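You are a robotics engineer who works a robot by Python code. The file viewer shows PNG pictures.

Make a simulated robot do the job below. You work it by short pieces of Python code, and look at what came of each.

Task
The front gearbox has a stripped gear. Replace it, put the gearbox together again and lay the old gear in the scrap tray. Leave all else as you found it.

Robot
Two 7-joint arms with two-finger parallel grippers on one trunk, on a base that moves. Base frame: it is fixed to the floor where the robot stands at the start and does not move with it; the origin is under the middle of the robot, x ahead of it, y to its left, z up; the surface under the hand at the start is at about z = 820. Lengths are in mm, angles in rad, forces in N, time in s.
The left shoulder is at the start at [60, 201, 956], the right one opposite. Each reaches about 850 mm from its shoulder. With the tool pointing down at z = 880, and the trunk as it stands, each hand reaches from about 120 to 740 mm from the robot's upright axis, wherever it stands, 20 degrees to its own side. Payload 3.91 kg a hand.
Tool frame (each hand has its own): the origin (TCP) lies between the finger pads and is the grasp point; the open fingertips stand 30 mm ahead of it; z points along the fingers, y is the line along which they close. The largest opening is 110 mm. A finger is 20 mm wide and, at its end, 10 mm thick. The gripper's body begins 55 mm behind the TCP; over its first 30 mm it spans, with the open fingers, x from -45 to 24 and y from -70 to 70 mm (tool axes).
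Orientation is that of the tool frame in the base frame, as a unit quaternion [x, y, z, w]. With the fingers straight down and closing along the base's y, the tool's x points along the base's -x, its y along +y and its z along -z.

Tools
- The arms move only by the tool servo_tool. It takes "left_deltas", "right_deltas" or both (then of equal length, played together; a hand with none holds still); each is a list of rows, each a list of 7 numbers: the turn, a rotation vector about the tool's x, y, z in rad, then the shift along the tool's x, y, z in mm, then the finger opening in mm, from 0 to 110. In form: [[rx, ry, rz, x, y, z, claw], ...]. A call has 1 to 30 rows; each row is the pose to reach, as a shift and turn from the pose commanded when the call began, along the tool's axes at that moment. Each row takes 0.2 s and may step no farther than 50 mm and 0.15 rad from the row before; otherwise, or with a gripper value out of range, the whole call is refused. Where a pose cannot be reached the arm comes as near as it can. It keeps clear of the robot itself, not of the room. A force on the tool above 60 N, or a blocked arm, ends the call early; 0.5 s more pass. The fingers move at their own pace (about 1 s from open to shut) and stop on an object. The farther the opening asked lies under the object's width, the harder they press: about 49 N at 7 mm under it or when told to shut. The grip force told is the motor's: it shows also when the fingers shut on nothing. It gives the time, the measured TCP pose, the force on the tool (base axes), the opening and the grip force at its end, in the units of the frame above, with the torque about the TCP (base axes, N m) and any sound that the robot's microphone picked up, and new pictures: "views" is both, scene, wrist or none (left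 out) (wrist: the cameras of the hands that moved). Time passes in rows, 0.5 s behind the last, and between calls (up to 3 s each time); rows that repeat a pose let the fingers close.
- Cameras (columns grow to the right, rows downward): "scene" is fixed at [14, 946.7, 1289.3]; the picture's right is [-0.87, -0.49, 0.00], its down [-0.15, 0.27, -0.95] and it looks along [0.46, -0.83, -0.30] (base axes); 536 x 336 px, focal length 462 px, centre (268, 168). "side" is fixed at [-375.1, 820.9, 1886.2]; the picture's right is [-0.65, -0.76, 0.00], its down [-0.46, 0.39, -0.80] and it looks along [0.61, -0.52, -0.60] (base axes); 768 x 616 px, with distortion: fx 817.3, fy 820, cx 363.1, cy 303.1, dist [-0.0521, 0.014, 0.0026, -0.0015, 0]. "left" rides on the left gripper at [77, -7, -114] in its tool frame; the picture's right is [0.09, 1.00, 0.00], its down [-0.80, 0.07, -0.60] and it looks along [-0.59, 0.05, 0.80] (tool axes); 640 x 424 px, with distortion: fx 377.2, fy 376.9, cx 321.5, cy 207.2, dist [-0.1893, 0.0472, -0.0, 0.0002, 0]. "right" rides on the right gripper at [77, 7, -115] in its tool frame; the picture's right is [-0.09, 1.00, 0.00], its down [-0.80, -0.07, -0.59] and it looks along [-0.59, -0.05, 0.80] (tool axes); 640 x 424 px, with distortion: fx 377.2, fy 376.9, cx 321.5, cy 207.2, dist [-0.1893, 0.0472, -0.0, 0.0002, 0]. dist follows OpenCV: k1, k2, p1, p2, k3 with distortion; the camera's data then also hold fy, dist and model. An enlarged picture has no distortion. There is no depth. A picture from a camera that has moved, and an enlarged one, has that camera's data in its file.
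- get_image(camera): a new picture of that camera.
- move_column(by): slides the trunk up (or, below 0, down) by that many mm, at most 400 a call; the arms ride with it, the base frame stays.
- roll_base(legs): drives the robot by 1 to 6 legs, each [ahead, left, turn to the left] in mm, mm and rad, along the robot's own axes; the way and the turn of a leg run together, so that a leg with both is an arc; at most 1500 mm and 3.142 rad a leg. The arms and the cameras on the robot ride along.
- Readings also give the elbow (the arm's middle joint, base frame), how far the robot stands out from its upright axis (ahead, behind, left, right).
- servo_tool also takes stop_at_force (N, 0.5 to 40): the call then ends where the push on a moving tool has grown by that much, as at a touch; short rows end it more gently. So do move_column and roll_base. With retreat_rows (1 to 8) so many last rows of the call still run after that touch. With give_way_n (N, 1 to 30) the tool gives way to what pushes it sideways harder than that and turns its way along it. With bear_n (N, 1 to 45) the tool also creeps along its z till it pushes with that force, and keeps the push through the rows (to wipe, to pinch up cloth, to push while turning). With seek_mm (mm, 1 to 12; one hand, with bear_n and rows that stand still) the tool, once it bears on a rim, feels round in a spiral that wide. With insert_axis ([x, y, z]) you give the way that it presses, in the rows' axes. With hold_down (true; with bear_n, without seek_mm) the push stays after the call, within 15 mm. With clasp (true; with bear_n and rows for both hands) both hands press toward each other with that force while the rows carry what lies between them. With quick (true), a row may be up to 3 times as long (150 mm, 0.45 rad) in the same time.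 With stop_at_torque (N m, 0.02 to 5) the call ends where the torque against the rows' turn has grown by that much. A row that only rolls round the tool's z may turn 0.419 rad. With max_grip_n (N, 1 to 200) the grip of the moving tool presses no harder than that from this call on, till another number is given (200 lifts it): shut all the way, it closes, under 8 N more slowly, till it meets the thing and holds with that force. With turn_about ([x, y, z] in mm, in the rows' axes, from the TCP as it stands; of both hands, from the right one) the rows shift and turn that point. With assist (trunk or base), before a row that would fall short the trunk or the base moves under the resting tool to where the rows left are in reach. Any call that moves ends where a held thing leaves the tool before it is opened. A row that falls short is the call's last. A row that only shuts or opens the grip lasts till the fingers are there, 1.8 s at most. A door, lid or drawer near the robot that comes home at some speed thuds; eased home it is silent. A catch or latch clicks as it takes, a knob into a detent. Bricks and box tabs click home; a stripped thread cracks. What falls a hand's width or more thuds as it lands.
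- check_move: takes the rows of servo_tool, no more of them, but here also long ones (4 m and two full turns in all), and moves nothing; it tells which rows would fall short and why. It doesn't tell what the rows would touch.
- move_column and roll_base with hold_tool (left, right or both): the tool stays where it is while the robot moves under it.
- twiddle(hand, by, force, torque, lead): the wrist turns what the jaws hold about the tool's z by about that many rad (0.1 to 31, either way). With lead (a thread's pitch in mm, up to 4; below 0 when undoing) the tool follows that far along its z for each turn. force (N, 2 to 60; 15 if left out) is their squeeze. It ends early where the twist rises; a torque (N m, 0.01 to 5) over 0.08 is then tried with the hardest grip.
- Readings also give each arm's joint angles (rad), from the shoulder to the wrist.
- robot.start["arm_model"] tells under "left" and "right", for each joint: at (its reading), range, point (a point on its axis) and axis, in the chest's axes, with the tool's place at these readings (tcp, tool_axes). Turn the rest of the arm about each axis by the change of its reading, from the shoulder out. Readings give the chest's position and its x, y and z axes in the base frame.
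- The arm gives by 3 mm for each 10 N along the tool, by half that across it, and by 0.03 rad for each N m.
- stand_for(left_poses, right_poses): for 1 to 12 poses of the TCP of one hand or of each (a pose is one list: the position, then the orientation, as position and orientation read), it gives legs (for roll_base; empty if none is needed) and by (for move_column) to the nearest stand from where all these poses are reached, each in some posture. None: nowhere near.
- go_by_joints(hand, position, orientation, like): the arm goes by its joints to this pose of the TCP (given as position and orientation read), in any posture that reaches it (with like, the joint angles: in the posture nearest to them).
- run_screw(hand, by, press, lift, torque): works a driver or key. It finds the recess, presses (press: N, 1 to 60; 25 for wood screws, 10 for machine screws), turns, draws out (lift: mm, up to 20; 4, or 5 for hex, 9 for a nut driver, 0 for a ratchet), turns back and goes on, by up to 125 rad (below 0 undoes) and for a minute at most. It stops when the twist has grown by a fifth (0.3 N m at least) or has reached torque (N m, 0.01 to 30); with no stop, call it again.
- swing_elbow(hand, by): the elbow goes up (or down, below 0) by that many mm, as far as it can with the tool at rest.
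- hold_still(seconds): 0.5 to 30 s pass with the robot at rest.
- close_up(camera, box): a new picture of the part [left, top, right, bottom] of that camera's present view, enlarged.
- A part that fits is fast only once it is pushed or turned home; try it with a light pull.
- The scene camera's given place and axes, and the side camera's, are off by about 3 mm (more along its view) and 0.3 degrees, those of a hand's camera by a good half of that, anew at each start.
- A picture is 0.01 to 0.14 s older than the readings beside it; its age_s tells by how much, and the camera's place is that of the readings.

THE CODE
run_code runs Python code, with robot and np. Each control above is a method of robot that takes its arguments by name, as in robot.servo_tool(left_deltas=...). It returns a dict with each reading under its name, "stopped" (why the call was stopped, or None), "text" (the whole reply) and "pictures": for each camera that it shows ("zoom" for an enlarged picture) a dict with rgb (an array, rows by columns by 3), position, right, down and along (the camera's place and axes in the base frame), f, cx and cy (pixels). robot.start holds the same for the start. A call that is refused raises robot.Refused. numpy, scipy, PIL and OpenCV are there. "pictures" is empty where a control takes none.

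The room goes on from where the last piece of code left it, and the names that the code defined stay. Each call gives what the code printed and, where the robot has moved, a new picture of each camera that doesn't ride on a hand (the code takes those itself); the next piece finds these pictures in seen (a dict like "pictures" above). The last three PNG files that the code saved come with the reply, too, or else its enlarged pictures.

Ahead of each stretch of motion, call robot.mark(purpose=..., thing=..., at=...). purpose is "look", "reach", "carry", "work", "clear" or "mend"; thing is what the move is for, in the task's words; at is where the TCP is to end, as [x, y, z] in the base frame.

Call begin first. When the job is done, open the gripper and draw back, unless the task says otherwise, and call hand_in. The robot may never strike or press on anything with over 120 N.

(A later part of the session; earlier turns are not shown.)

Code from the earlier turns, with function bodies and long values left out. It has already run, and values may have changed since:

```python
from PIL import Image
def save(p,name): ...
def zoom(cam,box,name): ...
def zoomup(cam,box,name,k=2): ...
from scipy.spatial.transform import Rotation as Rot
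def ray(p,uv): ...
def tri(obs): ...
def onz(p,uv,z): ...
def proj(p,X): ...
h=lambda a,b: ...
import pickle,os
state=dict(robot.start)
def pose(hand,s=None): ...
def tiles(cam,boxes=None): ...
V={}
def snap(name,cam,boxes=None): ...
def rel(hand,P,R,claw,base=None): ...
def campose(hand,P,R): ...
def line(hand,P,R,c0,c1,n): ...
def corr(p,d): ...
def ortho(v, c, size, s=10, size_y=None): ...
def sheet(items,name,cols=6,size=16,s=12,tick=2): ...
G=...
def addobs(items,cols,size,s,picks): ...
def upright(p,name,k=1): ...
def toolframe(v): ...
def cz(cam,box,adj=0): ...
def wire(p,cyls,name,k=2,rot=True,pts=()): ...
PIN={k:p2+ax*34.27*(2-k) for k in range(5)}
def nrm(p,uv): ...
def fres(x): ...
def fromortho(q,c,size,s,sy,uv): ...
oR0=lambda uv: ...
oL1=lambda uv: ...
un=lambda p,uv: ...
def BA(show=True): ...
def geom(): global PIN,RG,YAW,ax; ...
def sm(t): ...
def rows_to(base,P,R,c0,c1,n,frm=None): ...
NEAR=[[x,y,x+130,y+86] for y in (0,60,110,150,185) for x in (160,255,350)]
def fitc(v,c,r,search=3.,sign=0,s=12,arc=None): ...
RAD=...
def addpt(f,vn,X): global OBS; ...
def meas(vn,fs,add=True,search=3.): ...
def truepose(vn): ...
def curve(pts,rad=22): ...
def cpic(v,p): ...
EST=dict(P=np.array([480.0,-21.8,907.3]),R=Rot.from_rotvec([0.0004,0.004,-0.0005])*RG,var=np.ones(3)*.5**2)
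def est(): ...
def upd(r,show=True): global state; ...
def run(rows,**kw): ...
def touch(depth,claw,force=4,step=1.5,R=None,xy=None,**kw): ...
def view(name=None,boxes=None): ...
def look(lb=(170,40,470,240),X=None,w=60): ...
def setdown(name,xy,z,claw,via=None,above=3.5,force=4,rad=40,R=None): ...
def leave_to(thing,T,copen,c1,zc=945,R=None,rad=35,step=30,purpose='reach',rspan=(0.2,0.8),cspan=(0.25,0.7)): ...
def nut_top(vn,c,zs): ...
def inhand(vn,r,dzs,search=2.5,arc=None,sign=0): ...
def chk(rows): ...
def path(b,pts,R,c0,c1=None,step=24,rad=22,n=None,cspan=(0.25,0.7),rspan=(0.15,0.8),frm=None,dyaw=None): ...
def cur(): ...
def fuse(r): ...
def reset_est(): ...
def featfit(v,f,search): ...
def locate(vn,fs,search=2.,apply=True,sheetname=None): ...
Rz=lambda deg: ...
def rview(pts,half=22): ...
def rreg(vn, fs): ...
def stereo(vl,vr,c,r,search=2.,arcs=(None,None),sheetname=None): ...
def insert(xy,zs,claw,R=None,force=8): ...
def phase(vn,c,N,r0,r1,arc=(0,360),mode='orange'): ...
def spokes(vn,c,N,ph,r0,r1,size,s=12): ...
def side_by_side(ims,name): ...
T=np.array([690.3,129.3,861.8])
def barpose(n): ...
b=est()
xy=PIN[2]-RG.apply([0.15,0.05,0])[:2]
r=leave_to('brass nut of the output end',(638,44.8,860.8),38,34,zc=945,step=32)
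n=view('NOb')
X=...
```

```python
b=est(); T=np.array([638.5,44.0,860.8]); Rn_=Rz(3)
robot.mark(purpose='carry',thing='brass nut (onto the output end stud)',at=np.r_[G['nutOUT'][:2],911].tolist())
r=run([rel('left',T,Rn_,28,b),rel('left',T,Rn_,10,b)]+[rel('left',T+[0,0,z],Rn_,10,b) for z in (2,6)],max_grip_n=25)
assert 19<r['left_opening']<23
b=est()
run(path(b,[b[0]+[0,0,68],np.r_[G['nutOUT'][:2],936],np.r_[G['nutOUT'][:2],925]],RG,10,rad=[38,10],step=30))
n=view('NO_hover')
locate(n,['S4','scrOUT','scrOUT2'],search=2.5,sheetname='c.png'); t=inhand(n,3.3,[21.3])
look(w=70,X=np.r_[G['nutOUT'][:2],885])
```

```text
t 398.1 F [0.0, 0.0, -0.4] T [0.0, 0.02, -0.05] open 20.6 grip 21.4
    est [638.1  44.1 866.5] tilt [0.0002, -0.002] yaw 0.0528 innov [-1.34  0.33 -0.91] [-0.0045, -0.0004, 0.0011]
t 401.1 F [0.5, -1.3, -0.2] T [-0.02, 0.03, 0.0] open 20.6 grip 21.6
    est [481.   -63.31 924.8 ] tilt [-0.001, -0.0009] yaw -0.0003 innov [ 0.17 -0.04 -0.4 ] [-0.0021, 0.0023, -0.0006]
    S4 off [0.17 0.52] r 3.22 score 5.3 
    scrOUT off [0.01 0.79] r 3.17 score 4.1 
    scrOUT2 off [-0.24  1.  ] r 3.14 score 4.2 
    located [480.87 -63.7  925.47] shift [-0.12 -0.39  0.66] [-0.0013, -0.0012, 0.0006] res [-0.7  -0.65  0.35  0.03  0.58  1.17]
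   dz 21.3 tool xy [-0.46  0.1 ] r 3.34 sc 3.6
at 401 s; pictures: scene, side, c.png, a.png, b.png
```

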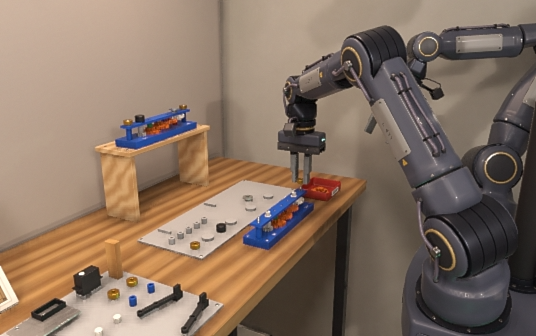

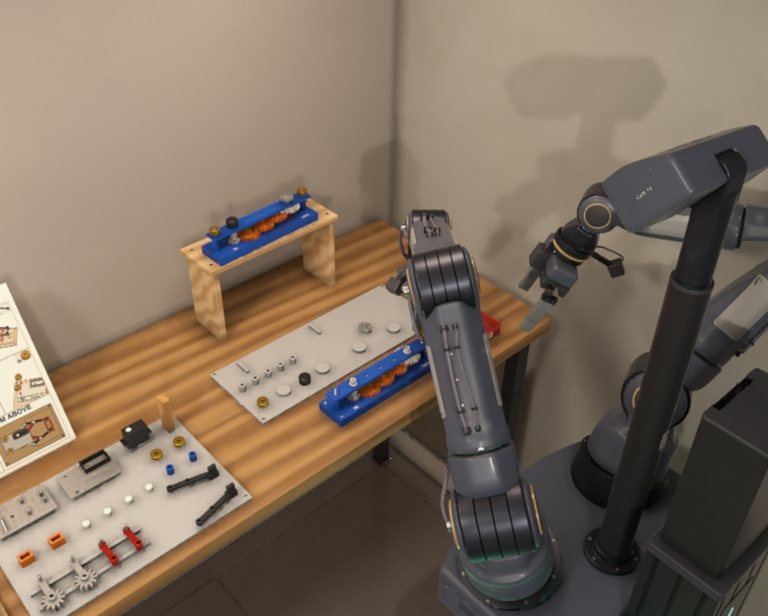

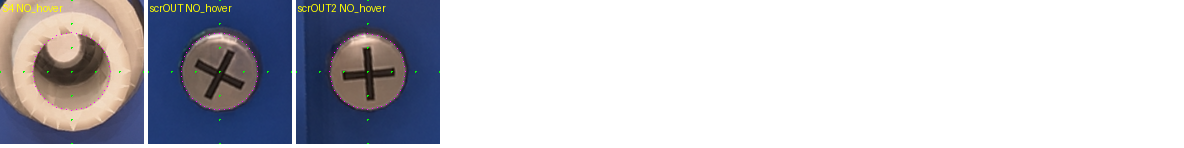

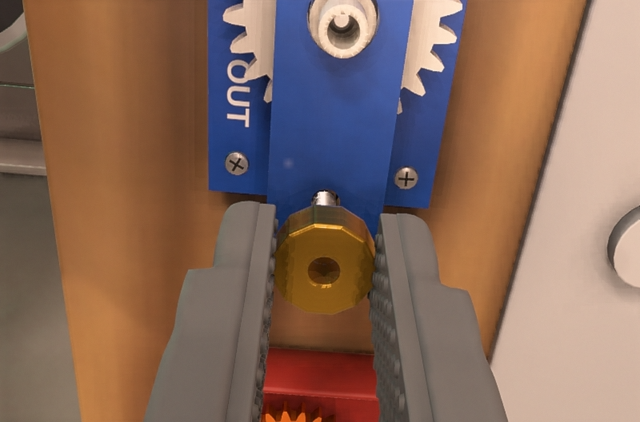

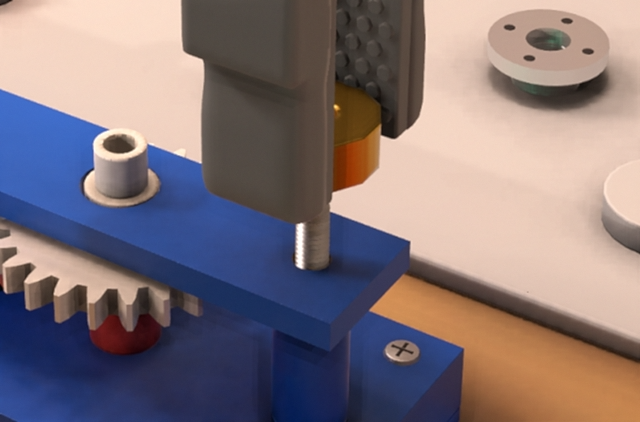

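```python
xy=np.array(G['nutOUT'][:2])-RG.apply([-0.3,0.1,0])[:2]
r=insert(xy,[923,921,919,917,915,913.5,912,910.5,909,907.5],10,R=RG,force=5)
n=view('NO_on'); locate(n,['S4','scrOUT','scrOUT2'],search=2.5); t=inhand(n,3.3,[21.3])
look(w=70,X=np.r_[G['nutOUT'][:2],885])
```

```text
t 403.6 F [-1.7, -0.1, 0.7] T [0.01, -0.06, -0.01] open 19.4 grip 23.2
    STOP stopped in row 10 (left hand): the force on the tool changed by as much as was asked; the commanded pose now lies on the row's line, as far along as the tool got
    est [480.84 -62.97 910.86] tilt [0.0002, 0.0011] yaw -0.0005 innov [0.35 0.16 3.37] [0.0025, -0.0005, -0.0012]
    S4 off [ 0.3  -0.39] r 3.23 score 5.3 
    scrOUT off [-0.07 -0.48] r 3.20 score 3.9 
    scrOUT2 off [ 0.02 -0.21] r 3.16 score 3.0 
    located [480.64 -62.64 910.71] shift [-0.2   0.33 -0.14] [-0.0003, -0.0015, 0.0007] res [-0.82 -0.33  0.83 -0.5   0.31  0.86]
   dz 21.3 tool xy [-0.89  0.1 ] r 3.33 sc 4.2
at 404 s; pictures: scene, side, a.png, b.png
```

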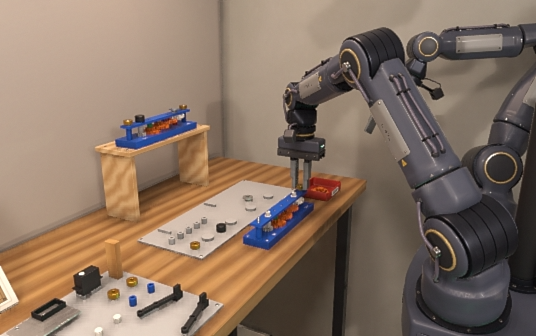

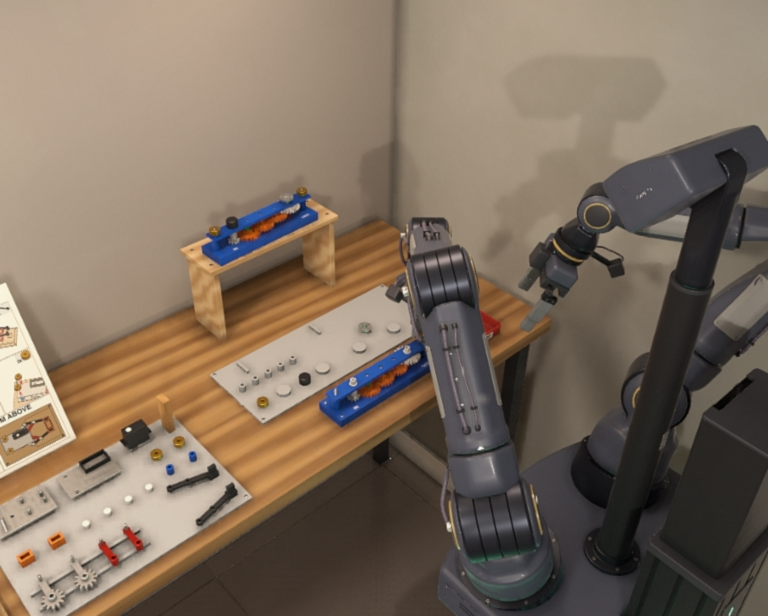

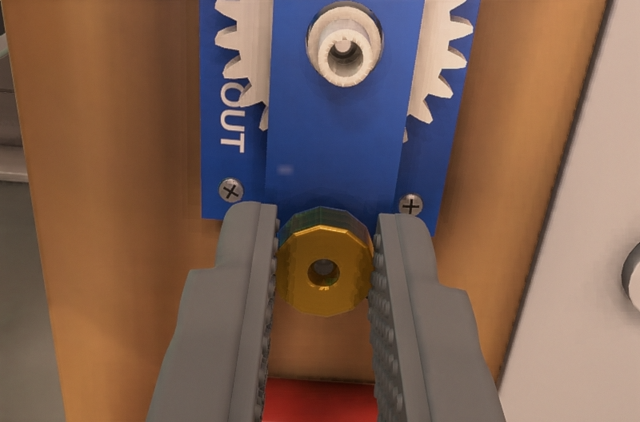

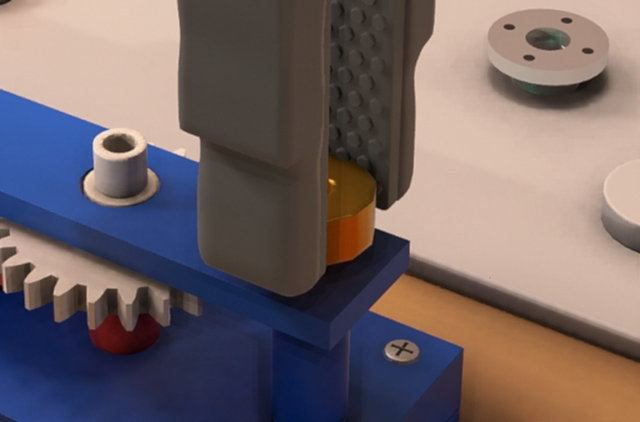

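```python
robot.mark(purpose='work',thing='brass nut at the output end (screw it down)',at=np.r_[G['nutOUT'][:2],906.7].tolist())
r=upd(robot.twiddle(hand='left',by=31,force=20,torque=0.5,lead=1.0))
reset_est(); print(est()[0],(EST['R']*RG.inv()).as_rotvec(),state['left_joint angles'])
look(w=60,X=np.r_[G['nutOUT'][:2],882])
```

```text
t 470.6 F [-0.2, 0.8, -0.2] T [-0.02, -0.02, 0.0] open 31.8 grip 0.1
    {'left_mean force': [-0.83, -0.16, -0.49], 'right_mean force': [0.02, 0.1, -0.19], 'fingers rolled': 20.944, 'strokes': 8}
[482.29 -64.4  906.9 ] [ 0.01 -0.   -2.12] [-0.312, 0.918, 0.552, 1.302, -0.719, 1.342, -2.658]
at 471 s; pictures: scene, side, a.png, b.png
```

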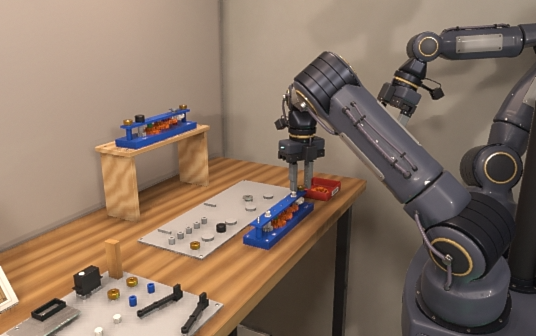

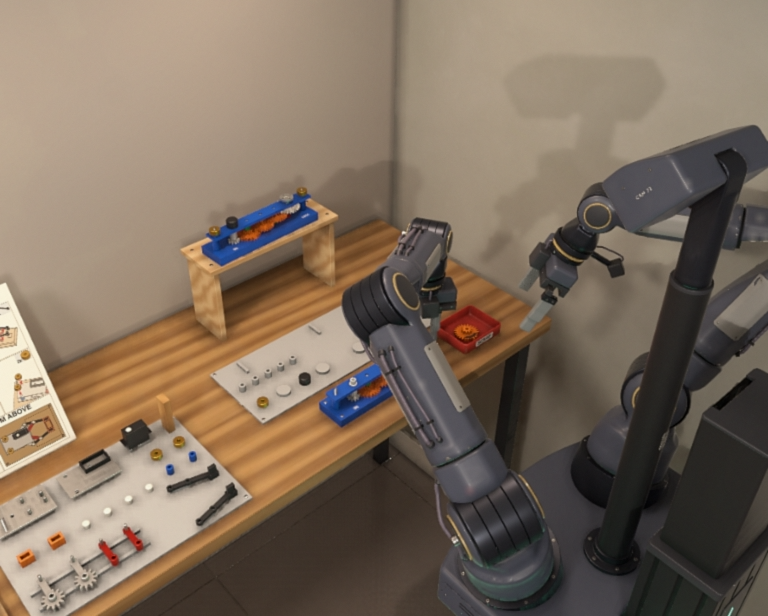

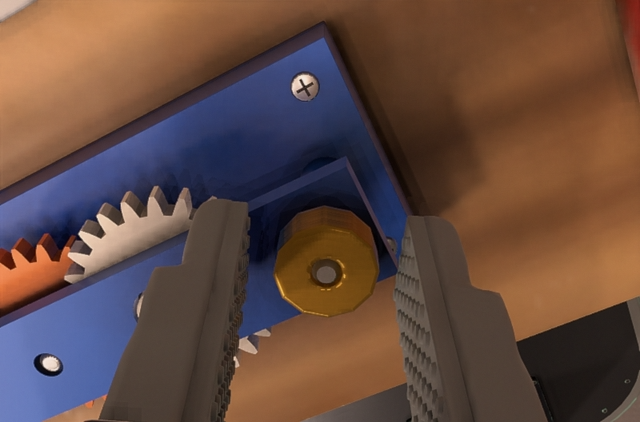

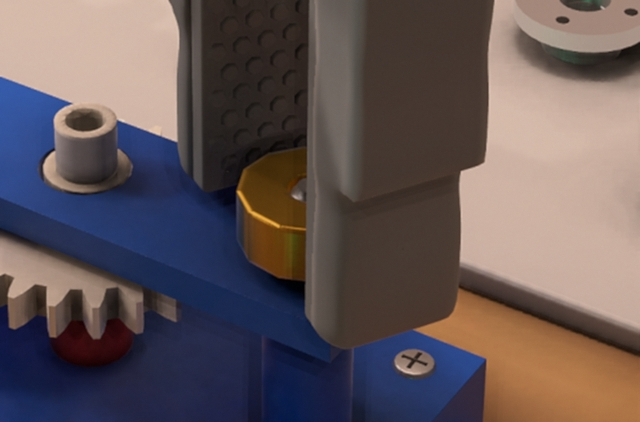

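```python
r=upd(robot.twiddle(hand='left',by=9,force=20,torque=0.5,lead=1.0)); print(r['text'][-250:])
reset_est(); print(est()[0],(EST['R']*RG.inv()).as_rotvec(),state['left_joint angles'])
look(w=60,X=np.r_[G['nutOUT'][:2],882])
```

```text
t 521.2 F [1.3, 0.0, 0.2] T [0.03, -0.01, 0.0] open 31.6 grip 0.0
    STOP it turns too hard, or the strokes slip, at about 0.35 N m
    {'left_mean force': [0.62, 0.5, -0.34], 'right_mean force': [-0.03, 0.06, 0.09], 'fingers rolled': 6.632, 'strokes': 6}
ds out: [540.0, 287.0, 297.0, 424.0]
chest position: [-0.7, -0.6, 959.2]
chest axes: [[1.0, 0.0, -0.0013], [0.0, 1.0, 0.0008], [0.0013, -0.0008, 1.0]]
fingers rolled: 6.632
strokes: 6
stopped: it turns too hard, or the strokes slip, at about 0.35 N m
[480.05 -64.97 906.75] [ 0.   -0.01  0.51] [-0.607, 0.85, 0.031, 1.3, -0.332, 1.215, -0.264]
at 521 s; pictures: scene, side, a.png, b.png
```

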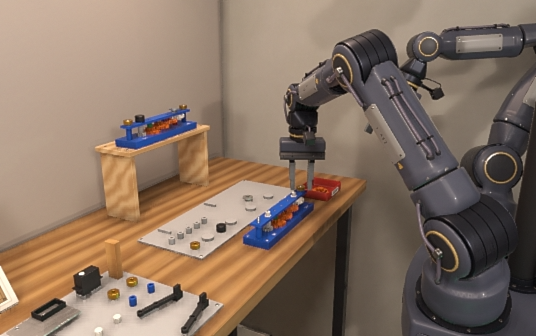

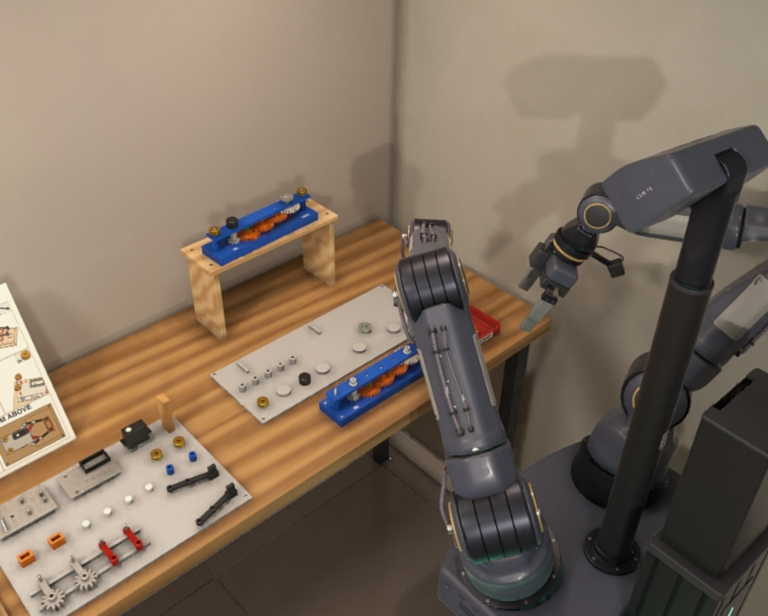

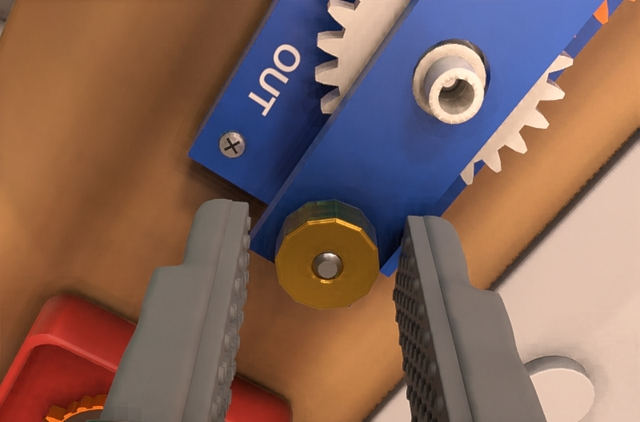

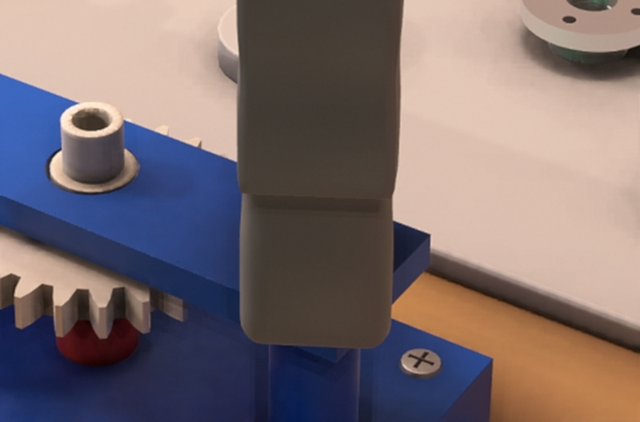

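```python
n=view('NO_done',NEAR+[[380,30,510,116]]); locate(n,['nutOUT','scrOUT','S4'],search=3)
nut_top(n,np.array(G['nutOUT']),[885,886,887])
sheet([('nut',v,np.r_[G['nutOUT'][:2],886],[11]) for v in('N1',n)],'a.png',cols=4,size=30,s=14)
```

```text
nutOUT off [-0.66 -0.35] r 1.97 score 4.2 
    scrOUT off [-0.58 -0.58] r 3.17 score 4.4 
    S4 off [-0.35 -0.64] r 3.21 score 5.8 
    located [480.46 -64.33 907.08] shift [0.41 0.64 0.33] [0.0001, -0.0006, 0.0012] res [ 0.17  1.18  0.72 -0.09 -0.55 -0.99]
885 [ 0.25 -0.49] 3.2 [ 0.14 -0.28] 10.75
886 [-0.08 -0.01] 3.18 [-0.21  0.19] 10.67
887 [-0.47  0.63] 3.32 [-0.53  0.65] 10.6
at 521 s; pictures: a.png
```

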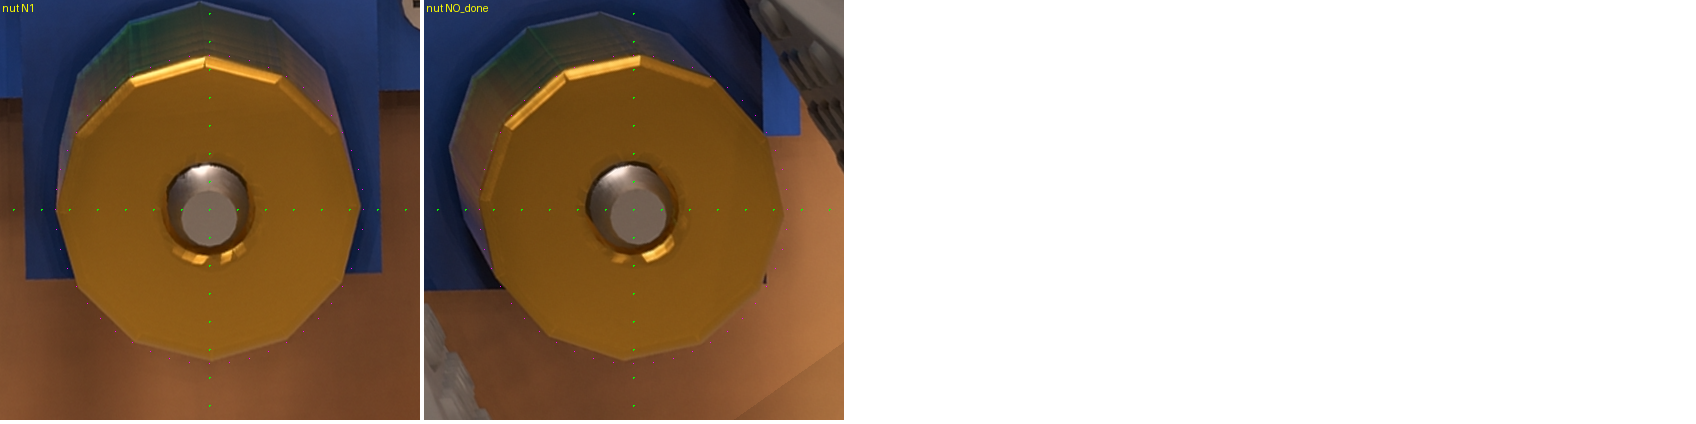

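```python
b=est(); T=np.array([579.5,247.2,861.2]); robot.mark(purpose='reach',thing='brass nut of the input end',at=T.tolist())
run(path(b,[b[0]+[0,0,38],np.r_[T[:2],940],T],Rz(20.4),31.6,35,step=36,rad=[20,40],rspan=(.25,.8)))
n=view('NIb')
X,rr,sc=fitc(V[n],(579.5,247.2,839.5),3.3,3,0); print(X,rr,sc,fitc(V[n],(579.5,247.2,839.5),10.7,3,0,arc=(190,390)))
Image.fromarray(ortho(V[n],X,36,14)).save('c.png')
look(w=70,X=np.r_[G['nutOUT'][:2]+np.array([0,15]),875])
```

```text
t 525.3 F [0.4, 0.1, 0.7] T [0.0, -0.02, -0.02] open 35.3 grip 0.0
    est [579.35 247.14 861.56] tilt [0.0012, -0.0021] yaw 0.3575 innov [-0.25 -0.11  0.55] [-0.0047, -0.0027, 0.0032]
[578.71 248.33 839.5 ] 3.309574394415867 2.935425307492286 (array([578.66, 248.41, 839.5 ]), np.float64(10.700931072191496), np.float64(3.3140675318410415))
at 525 s; pictures: scene, side, c.png, a.png, b.png
```

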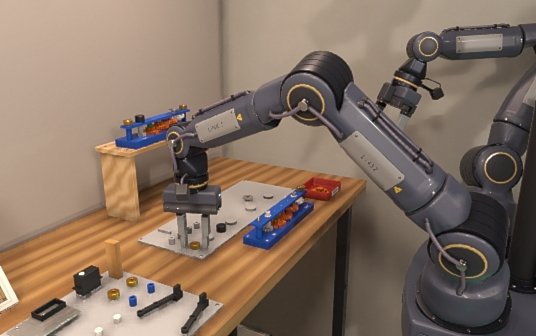

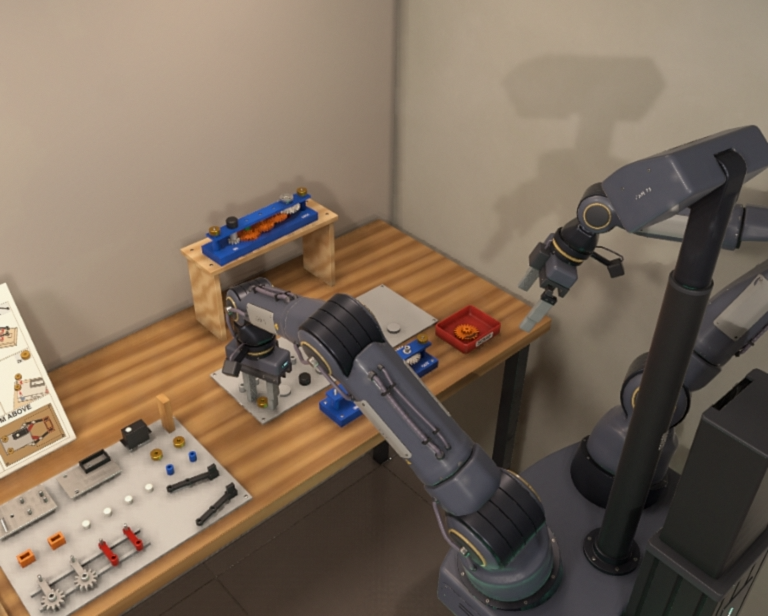

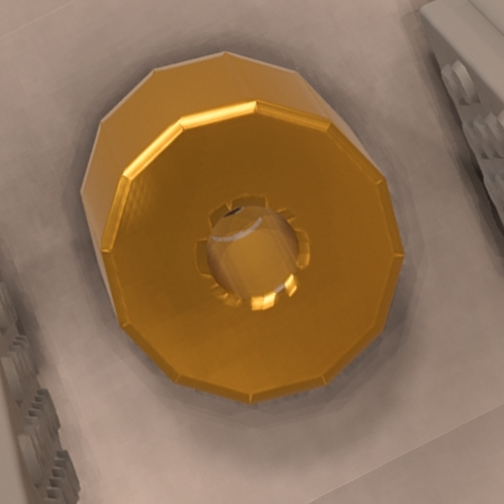

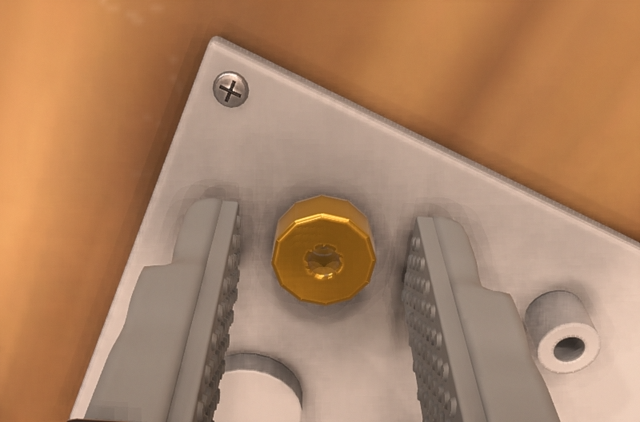

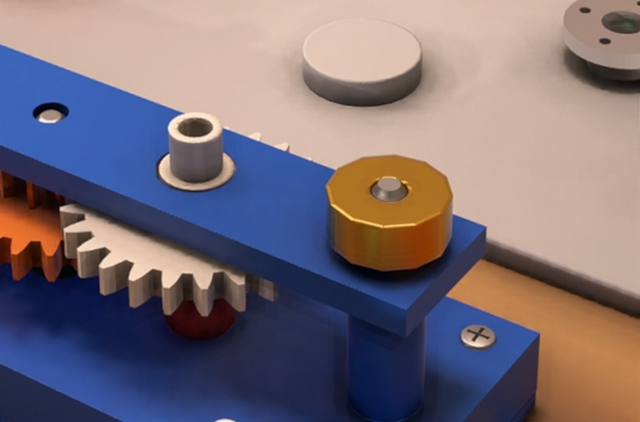

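```python
b=est(); T=np.array([578.7,248.3,860.9]); Rn_=Rz(12.5)
robot.mark(purpose='carry',thing='brass nut (onto the input end stud)',at=np.r_[G['nutIN'][:2],911].tolist())
r=run([rel('left',T,Rn_,28,b)]*2+[rel('left',T,Rn_,10,b)]+[rel('left',T+[0,0,z],Rn_,10,b) for z in (2,6)],max_grip_n=25)
assert 19<r['left_opening']<23
b=est()
run(path(b,[b[0]+[0,0,68],np.r_[G['nutIN'][:2],936],np.r_[G['nutIN'][:2],925]],Rn_,10,rad=[38,10],step=30))
n=view('NI_hover')
locate(n,['S0','scrIN','scrIN2'],search=2.5,sheetname='c.png'); t=inhand(n,3.3,[21.3])
look(w=70,X=np.r_[G['nutIN'][:2],885])
```

```text
t 527.4 F [-0.1, 0.8, 0.0] T [0.01, -0.01, -0.01] open 20.1 grip 22.0
    est [578.67 248.18 866.8 ] tilt [0.0019, -0.0008] yaw 0.2172 innov [-0.09 -0.31 -0.24] [-0.0019, -0.0041, -0.0022]
t 530.0 F [-0.5, -0.7, -0.6] T [0.02, 0.01, 0.02] open 20.1 grip 22.1
    est [476.8  156.82 925.01] tilt [0.0021, -0.0011] yaw 0.2175 innov [0.85 1.31 0.02] [-0.0024, -0.0046, -0.0014]
    S0 off [-0.13 -0.2 ] r 3.22 score 5.5 
    scrIN off [-0.37 -0.35] r 3.19 score 3.8 
    scrIN2 off [-0.45 -0.21] r 3.18 score 3.9 
    located [477.03 157.08 925.09] shift [0.23 0.26 0.08] [0.0003, -0.001, -0.0009] res [-0.68 -0.08  0.35 -0.21  0.48  0.27]
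   dz 21.3 tool xy [-1.22  0.1 ] r 3.34 sc 3.8
at 530 s; pictures: scene, side, c.png, a.png, b.png
```

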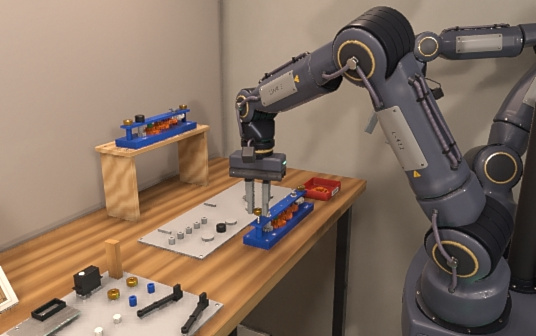

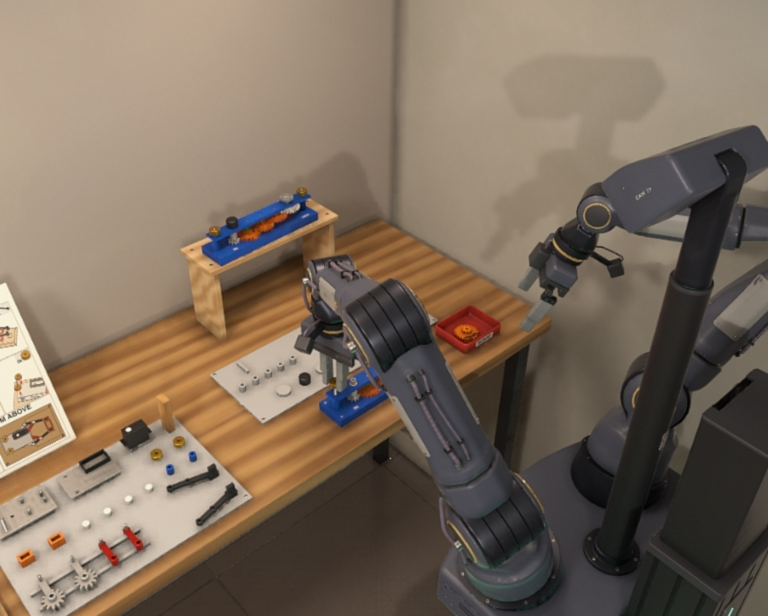

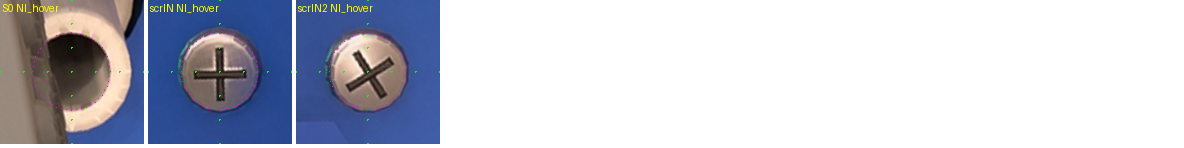

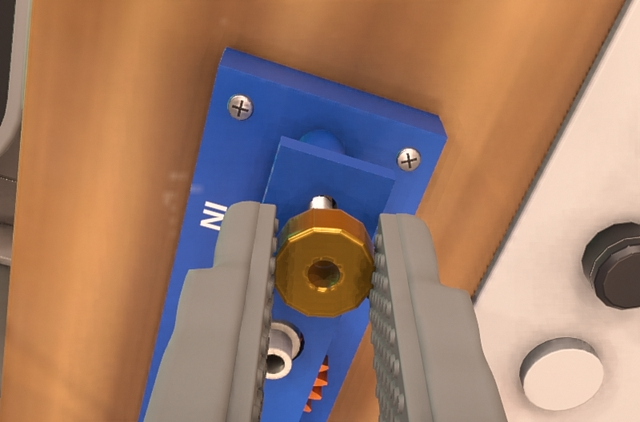

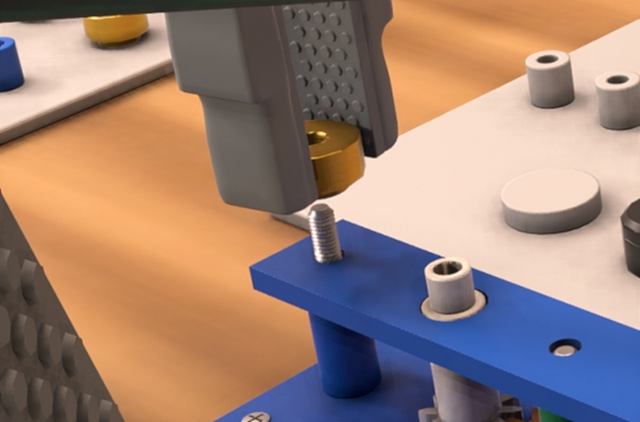

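```python
xy=np.array(G['nutIN'][:2])-Rn_.apply([-0.85,0.1,0])[:2]
r=insert(xy,[923,921,919,917,915,913.5,912,910.5,909,907.5,906.5],10,R=Rn_,force=5)
n=view('NI_on'); locate(n,['scrIN','scrIN2'],search=2.5); t=inhand(n,3.3,[20.6])
look(w=70,X=np.r_[G['nutIN'][:2],885])
if r['stopped'] and EST['P'][2]<912.5:
    os.replace('a.png','c.png')
    robot.mark(purpose='work',thing='brass nut at the input end (screw it down)',at=np.r_[G['nutIN'][:2],906.3].tolist())
    for by in (31,10):
        r=upd(robot.twiddle(hand='left',by=by,force=20,torque=0.5,lead=1.0))
        reset_est(); print(est()[0],(EST['R']*RG.inv()).as_rotvec(),state['left_joint angles'])
        if r['stopped']: break
    look(w=60,X=np.r_[G['nutIN'][:2],882])
```

```text
t 532.5 F [1.7, -1.2, -1.6] T [-0.06, 0.01, 0.0] open 19.7 grip 23.6
    STOP stopped in row 10 (left hand): the force on the tool changed by as much as was asked; the commanded pose now lies on the row's line, as far along as the tool got
    est [476.13 156.96 910.51] tilt [0.0021, -0.0011] yaw 0.2169 innov [ 0.1  -0.43  4.03] [-0.0025, -0.0047, -0.0029]
    scrIN off [-0.22  0.43] r 3.18 score 3.9 
    scrIN2 off [-0.44  0.55] r 3.17 score 3.8 
    located [476.37 156.64 910.9 ] shift [ 0.24 -0.32  0.39] [-0.0002, -0.0003, -0.0003] res [-0.2  -0.27  0.25  0.48]
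   dz 20.6 tool xy [-0.02  0.06] r 3.32 sc 4.2
t 598.8 F [-1.0, 0.3, -0.4] T [0.02, -0.03, 0.02] open 31.8 grip 0.0
    {'left_mean force': [0.07, 0.22, -0.29], 'right_mean force': [0.08, 0.0, 0.05], 'fingers rolled': 20.769, 'strokes': 8}
[475.92 155.06 907.57] [ 0.02  0.   -1.71] [0.115, 0.545, 0.48, 1.644, -0.637, 1.201, -2.648]
t 640.8 F [0.5, 0.0, -0.6] T [-0.02, 0.0, -0.01] open 31.5 grip 0.0
    STOP it turns too hard, or the strokes slip, at about 0.34 N m
    {'left_mean force': [0.63, -0.34, -0.54], 'right_mean force': [-0.13, -0.16, 0.02], 'fingers rolled': 5.149, 'strokes': 5}
[476.51 156.62 906.77] [ 0. -0. -1.] [0.033, 0.527, 0.353, 1.641, -0.559, 1.166, -2.005]
at 641 s; pictures: scene, side, c.png, a.png, b.png
```

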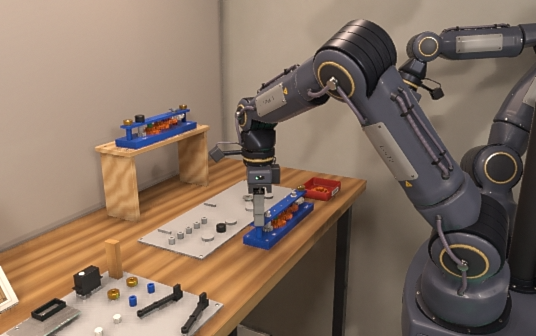

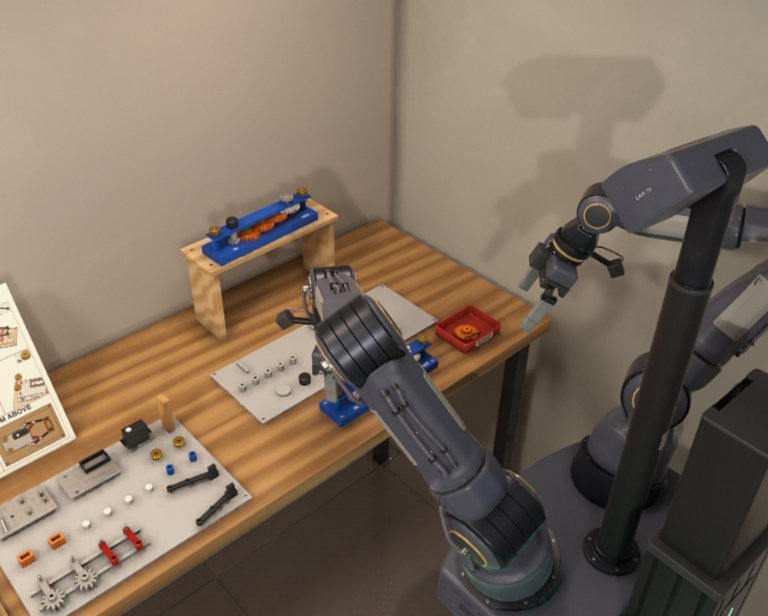

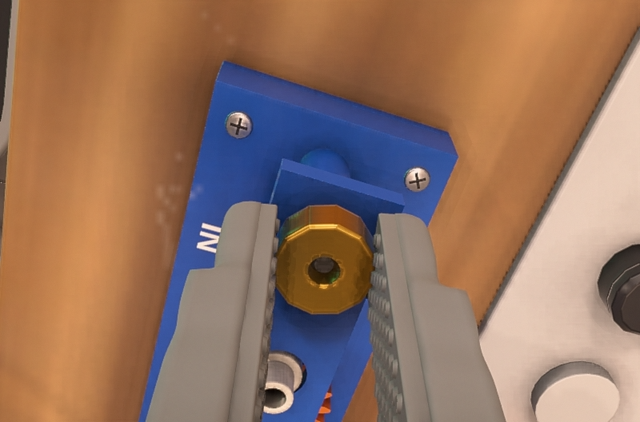

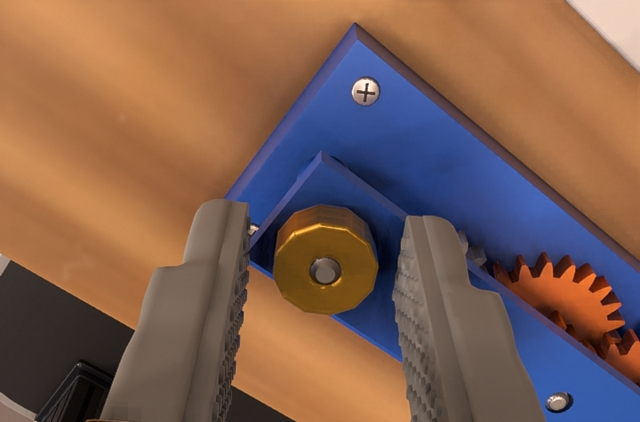

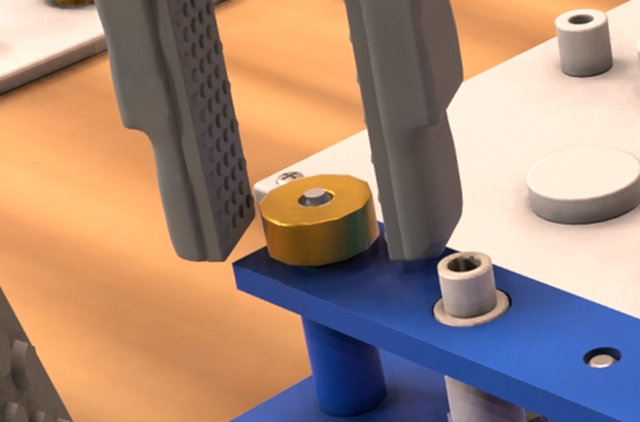

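```python
n=view('NI_done',NEAR+[[380,170,510,256]]); locate(n,['nutIN','scrIN2'],search=3)
nut_top(n,np.array(G['nutIN']),[885,886]); nut_top('N4',np.array(G['nutIN']),[885,886])
b=est(); T=np.array([624.6,-38.5,861.2]); robot.mark(purpose='reach',thing='output flange',at=T.tolist())
rows=path(b,[b[0]+[0,0,38],np.r_[T[:2],940],T],RG,31.5,41,step=30,rad=[20,40],n=19,rspan=(.22,.85)); chk(rows)
run(rows)
n=view('Fb')
X,rr,sc=fitc(V[n],(624.6,-38.5,838.5),5.05,3,0); print(X,rr,sc,fitc(V[n],(624.6,-38.5,838.5),13.9,3,0,arc=(180,360)))
look(w=70,X=np.r_[G['nutIN'][:2]-np.array([0,15]),875])
```

```text
nutIN off [ 0.07 -0.14] r 1.99 score 4.2 
    scrIN2 off [0.07 0.13] r 3.16 score 4.4 
    located [476.37 156.63 906.6 ] shift [-0.14  0.01 -0.17] [-0.0008, -0.0002, -0.0004] res [-0.57 -0.3   0.64  0.34]
885 [-0.45 -0.46] 3.24 [-0.27 -0.31] 10.8
886 [ 0.01 -0.1 ] 3.21 [0.17 0.05] 10.72
885 [ 0.36 -0.63] 3.24 [ 0.27 -0.45] 10.79
886 [ 0.12 -0.08] 3.22 [0.03 0.09] 10.71
max step 26.769437611707655 0.10478956776004074 19
every row is in reach
t 644.9 F [0.2, 0.4, 1.1] T [0.0, -0.02, -0.01] open 40.7 grip 0.0
    est [624.59 -39.02 860.74] tilt [0.0003, 0.0003] yaw -0.0017 innov [-0.01 -1.03 -0.75] [0.0008, -0.0007, -0.0038]
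[625.5 -39.3 838.5] 5.186211315459829 4.305772657628743 (array([625.48, -39.31, 838.5 ]), np.float64(13.900062420833981), np.float64(5.768784406655904))
at 645 s; pictures: scene, side, a.png, b.png
```

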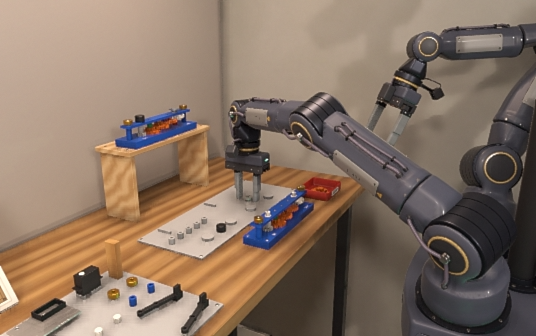

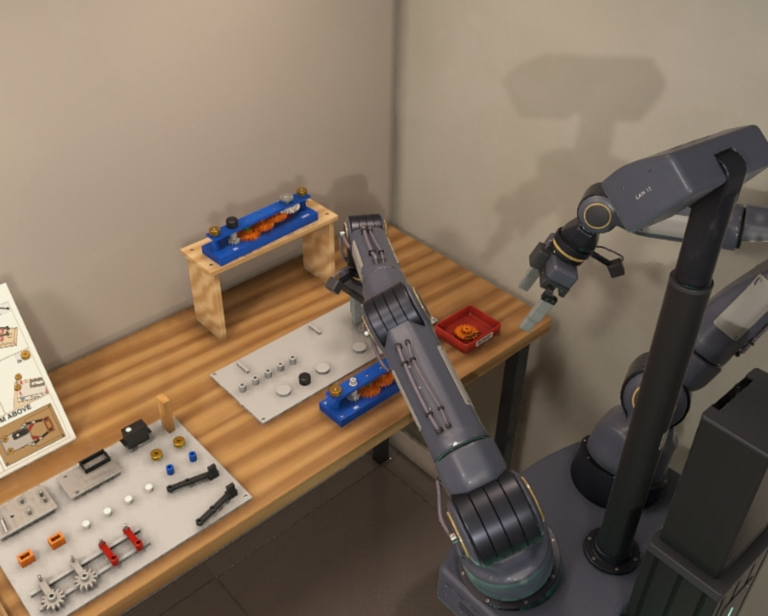

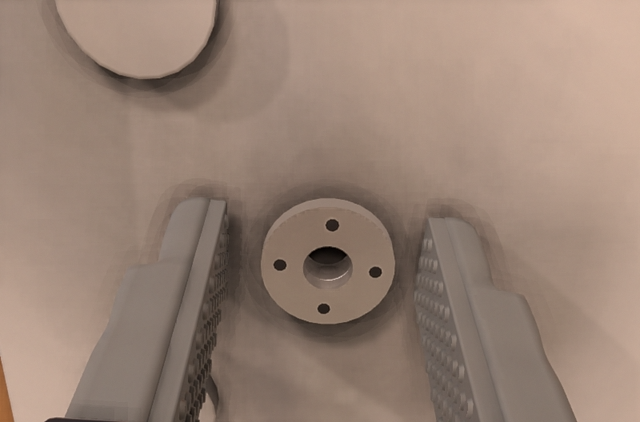

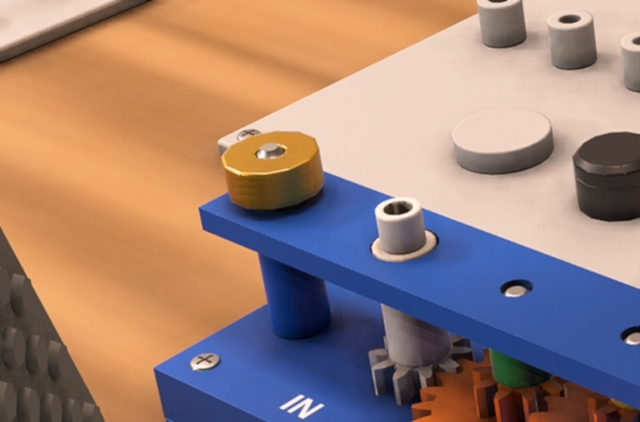

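```python
b=est(); T=np.array([625.5,-39.3,860.9])
robot.mark(purpose='carry',thing='output flange (onto the output shaft)',at=np.r_[PIN[4],908].tolist())
r=run([rel('left',T,RG,34,b),rel('left',T,RG,16,b)]+[rel('left',T+[0,0,z],RG,16,b) for z in (2,6)],max_grip_n=200)
assert 25<r['left_opening']<29
b=est()
run(path(b,[b[0]+[0,0,78],np.r_[PIN[4],944]],RG,16,rad=45,step=28))
n=view('F_hover')
locate(n,['h3','scrOUT','scrOUT2','nutOUT'],search=2.5,sheetname='c.png'); t=inhand(n,5.15,[22.4]); inhand(n,13.9,[22.4],arc=(180,360)); inhand('F_held',5.15,[22.4])
print('shaft',fitc(V[n],G['S4'],3.25,2,0),fitc(V[n],G['S4'],4.9,2,0,arc=(150,390)),G['S4'])
look(w=90,X=np.r_[PIN[4],895])
```

```text
t 646.3 F [-0.5, 0.5, -0.2] T [0.02, 0.0, -0.01] open 26.8 grip 49.3
    est [625.5 -39.7 866.9] tilt [0.0002, 0.0007] yaw -0.0025 innov [-0.01 -1.12 -0.01] [0.0016, -0.0003, -0.0055]
t 649.2 F [0.2, 0.3, -0.8] T [-0.01, -0.01, -0.04] open 26.8 grip 49.1
    est [480.37 -22.37 943.44] tilt [0.0007, 0.0009] yaw 0.0022 innov [ 0.75 -0.85 -1.19] [0.002, -0.0015, 0.0048]
    h3 off [ 0.23 -0.06] r 3.53 score 4.1 
    scrOUT off [ 1.27 -0.28] r 3.11 score 0.9 REJECTED
    scrOUT2 off [-0.  -2.1] r 3.20 score 0.9 REJECTED
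    nutOUT off [-0.48 -0.08] r 1.98 score 5.4 
    located [480.47 -22.3  943.43] shift [ 0.1   0.07 -0.02] [-0.0001, 0.0004, 0.0026] res [-1.32 -0.14  1.62  0.14]
   dz 22.4 tool xy [0.43 0.05] r 5.20 sc 3.2
   dz 22.4 tool xy [0.43 0.06] r 13.89 sc 4.4
   dz 22.4 tool xy [-0.28  0.06] r 5.18 sc 3.9
shaft (array([480.07, -22.17, 883.7 ]), np.float64(3.2429805283136113), np.float64(3.713727533756102)) (array([480.03, -21.84, 883.7 ]), np.float64(4.937440883251249), np.float64(2.552129465782311)) (480.01, -22.1, 883.7)
at 649 s; pictures: scene, side, c.png, a.png, b.png
```

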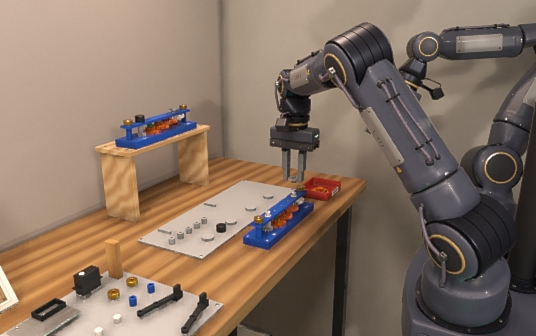

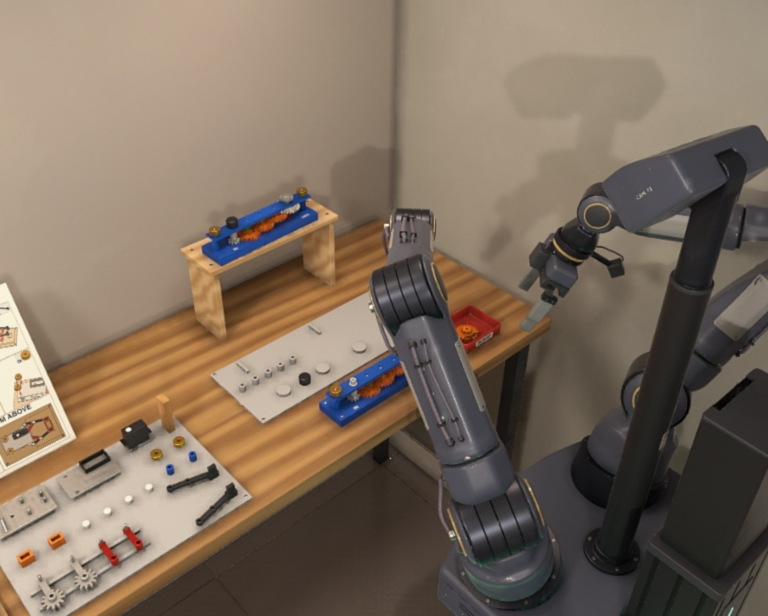

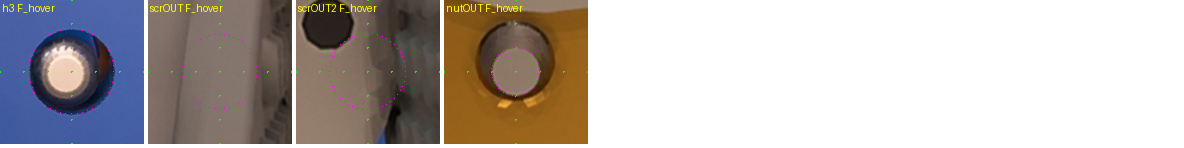

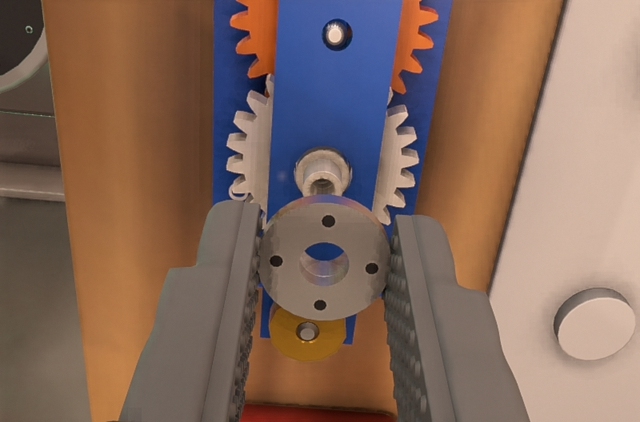

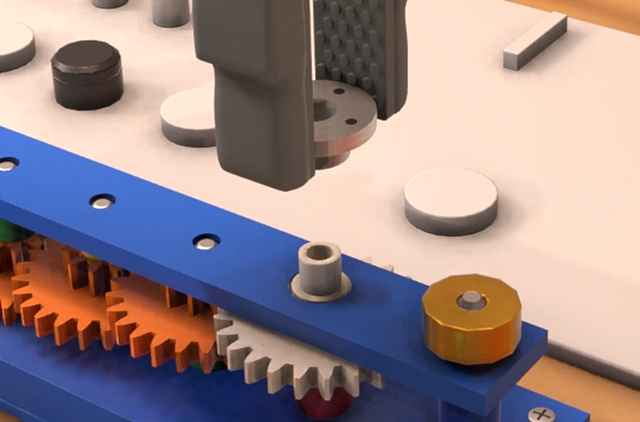

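```python
G['S4']=(480.05,-22.08,883.7)
for f in('h3','nutOUT'):
    X,rr,sc=featfit(V['F_hover'],f,1.5); G[f+'b']=tuple(X); RAD[f+'b']=RAD[f]
b=est(); xy=np.array(G['S4'][:2])-RG.apply([0.43,0.05,0])[:2]
run(path(b,[np.r_[xy,920]],RG,16,n=4))
n=view('F_near'); locate(n,['h3b','nutOUTb'],search=1.5)
r=insert(xy,[919,918,917,916,914.5,913,911.5,910,908.5,907],16,R=RG,force=6)
n=view('F_on'); locate(n,['h3b','nutOUTb'],search=2); inhand(n,5.15,[22.4])
look(w=60,X=np.r_[PIN[4],882])
```

```text
t 650.4 F [0.3, -0.1, 0.0] T [-0.05, 0.02, 0.01] open 26.8 grip 48.9
    est [479.9  -22.45 920.26] tilt [0.0007, 0.0009] yaw -0.0020 innov [-0.94  0.4   0.76] [0.0021, -0.0016, -0.0044]
    h3b off [ 0.71 -0.73] r 3.54 score 4.0 
    nutOUTb off [ 0.9  -0.93] r 1.98 score 5.1 
    located [479.16 -21.84 919.92] shift [-0.74  0.61 -0.34] [0.0003, 0.0001, -0.0008] res [ 0.25 -0.08 -0.54 -0.16]
t 652.7 F [0.0, -0.1, -0.3] T [0.0, 0.02, 0.04] open 26.8 grip 49.0
    est [479.99 -22.69 907.05] tilt [-0.0001, 0.0005] yaw 0.0004 innov [-0.24 -1.41  0.17] [0.0011, 0.0002, 0.0008]
    h3b off [-0.51  1.12] r 3.49 score 3.8 
    nutOUTb off [-0.53  2.13] r 1.94 score 5.3 
    located [480.42 -23.46 908.38] shift [ 0.43 -0.77  1.33] [-0.0006, -0.0001, -0.0] res [ 0.09 -0.27  0.    0.8 ]
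   dz 22.4 tool xy [0.44 0.05] r 5.20 sc 4.4
at 653 s; pictures: scene, side, a.png, b.png
```

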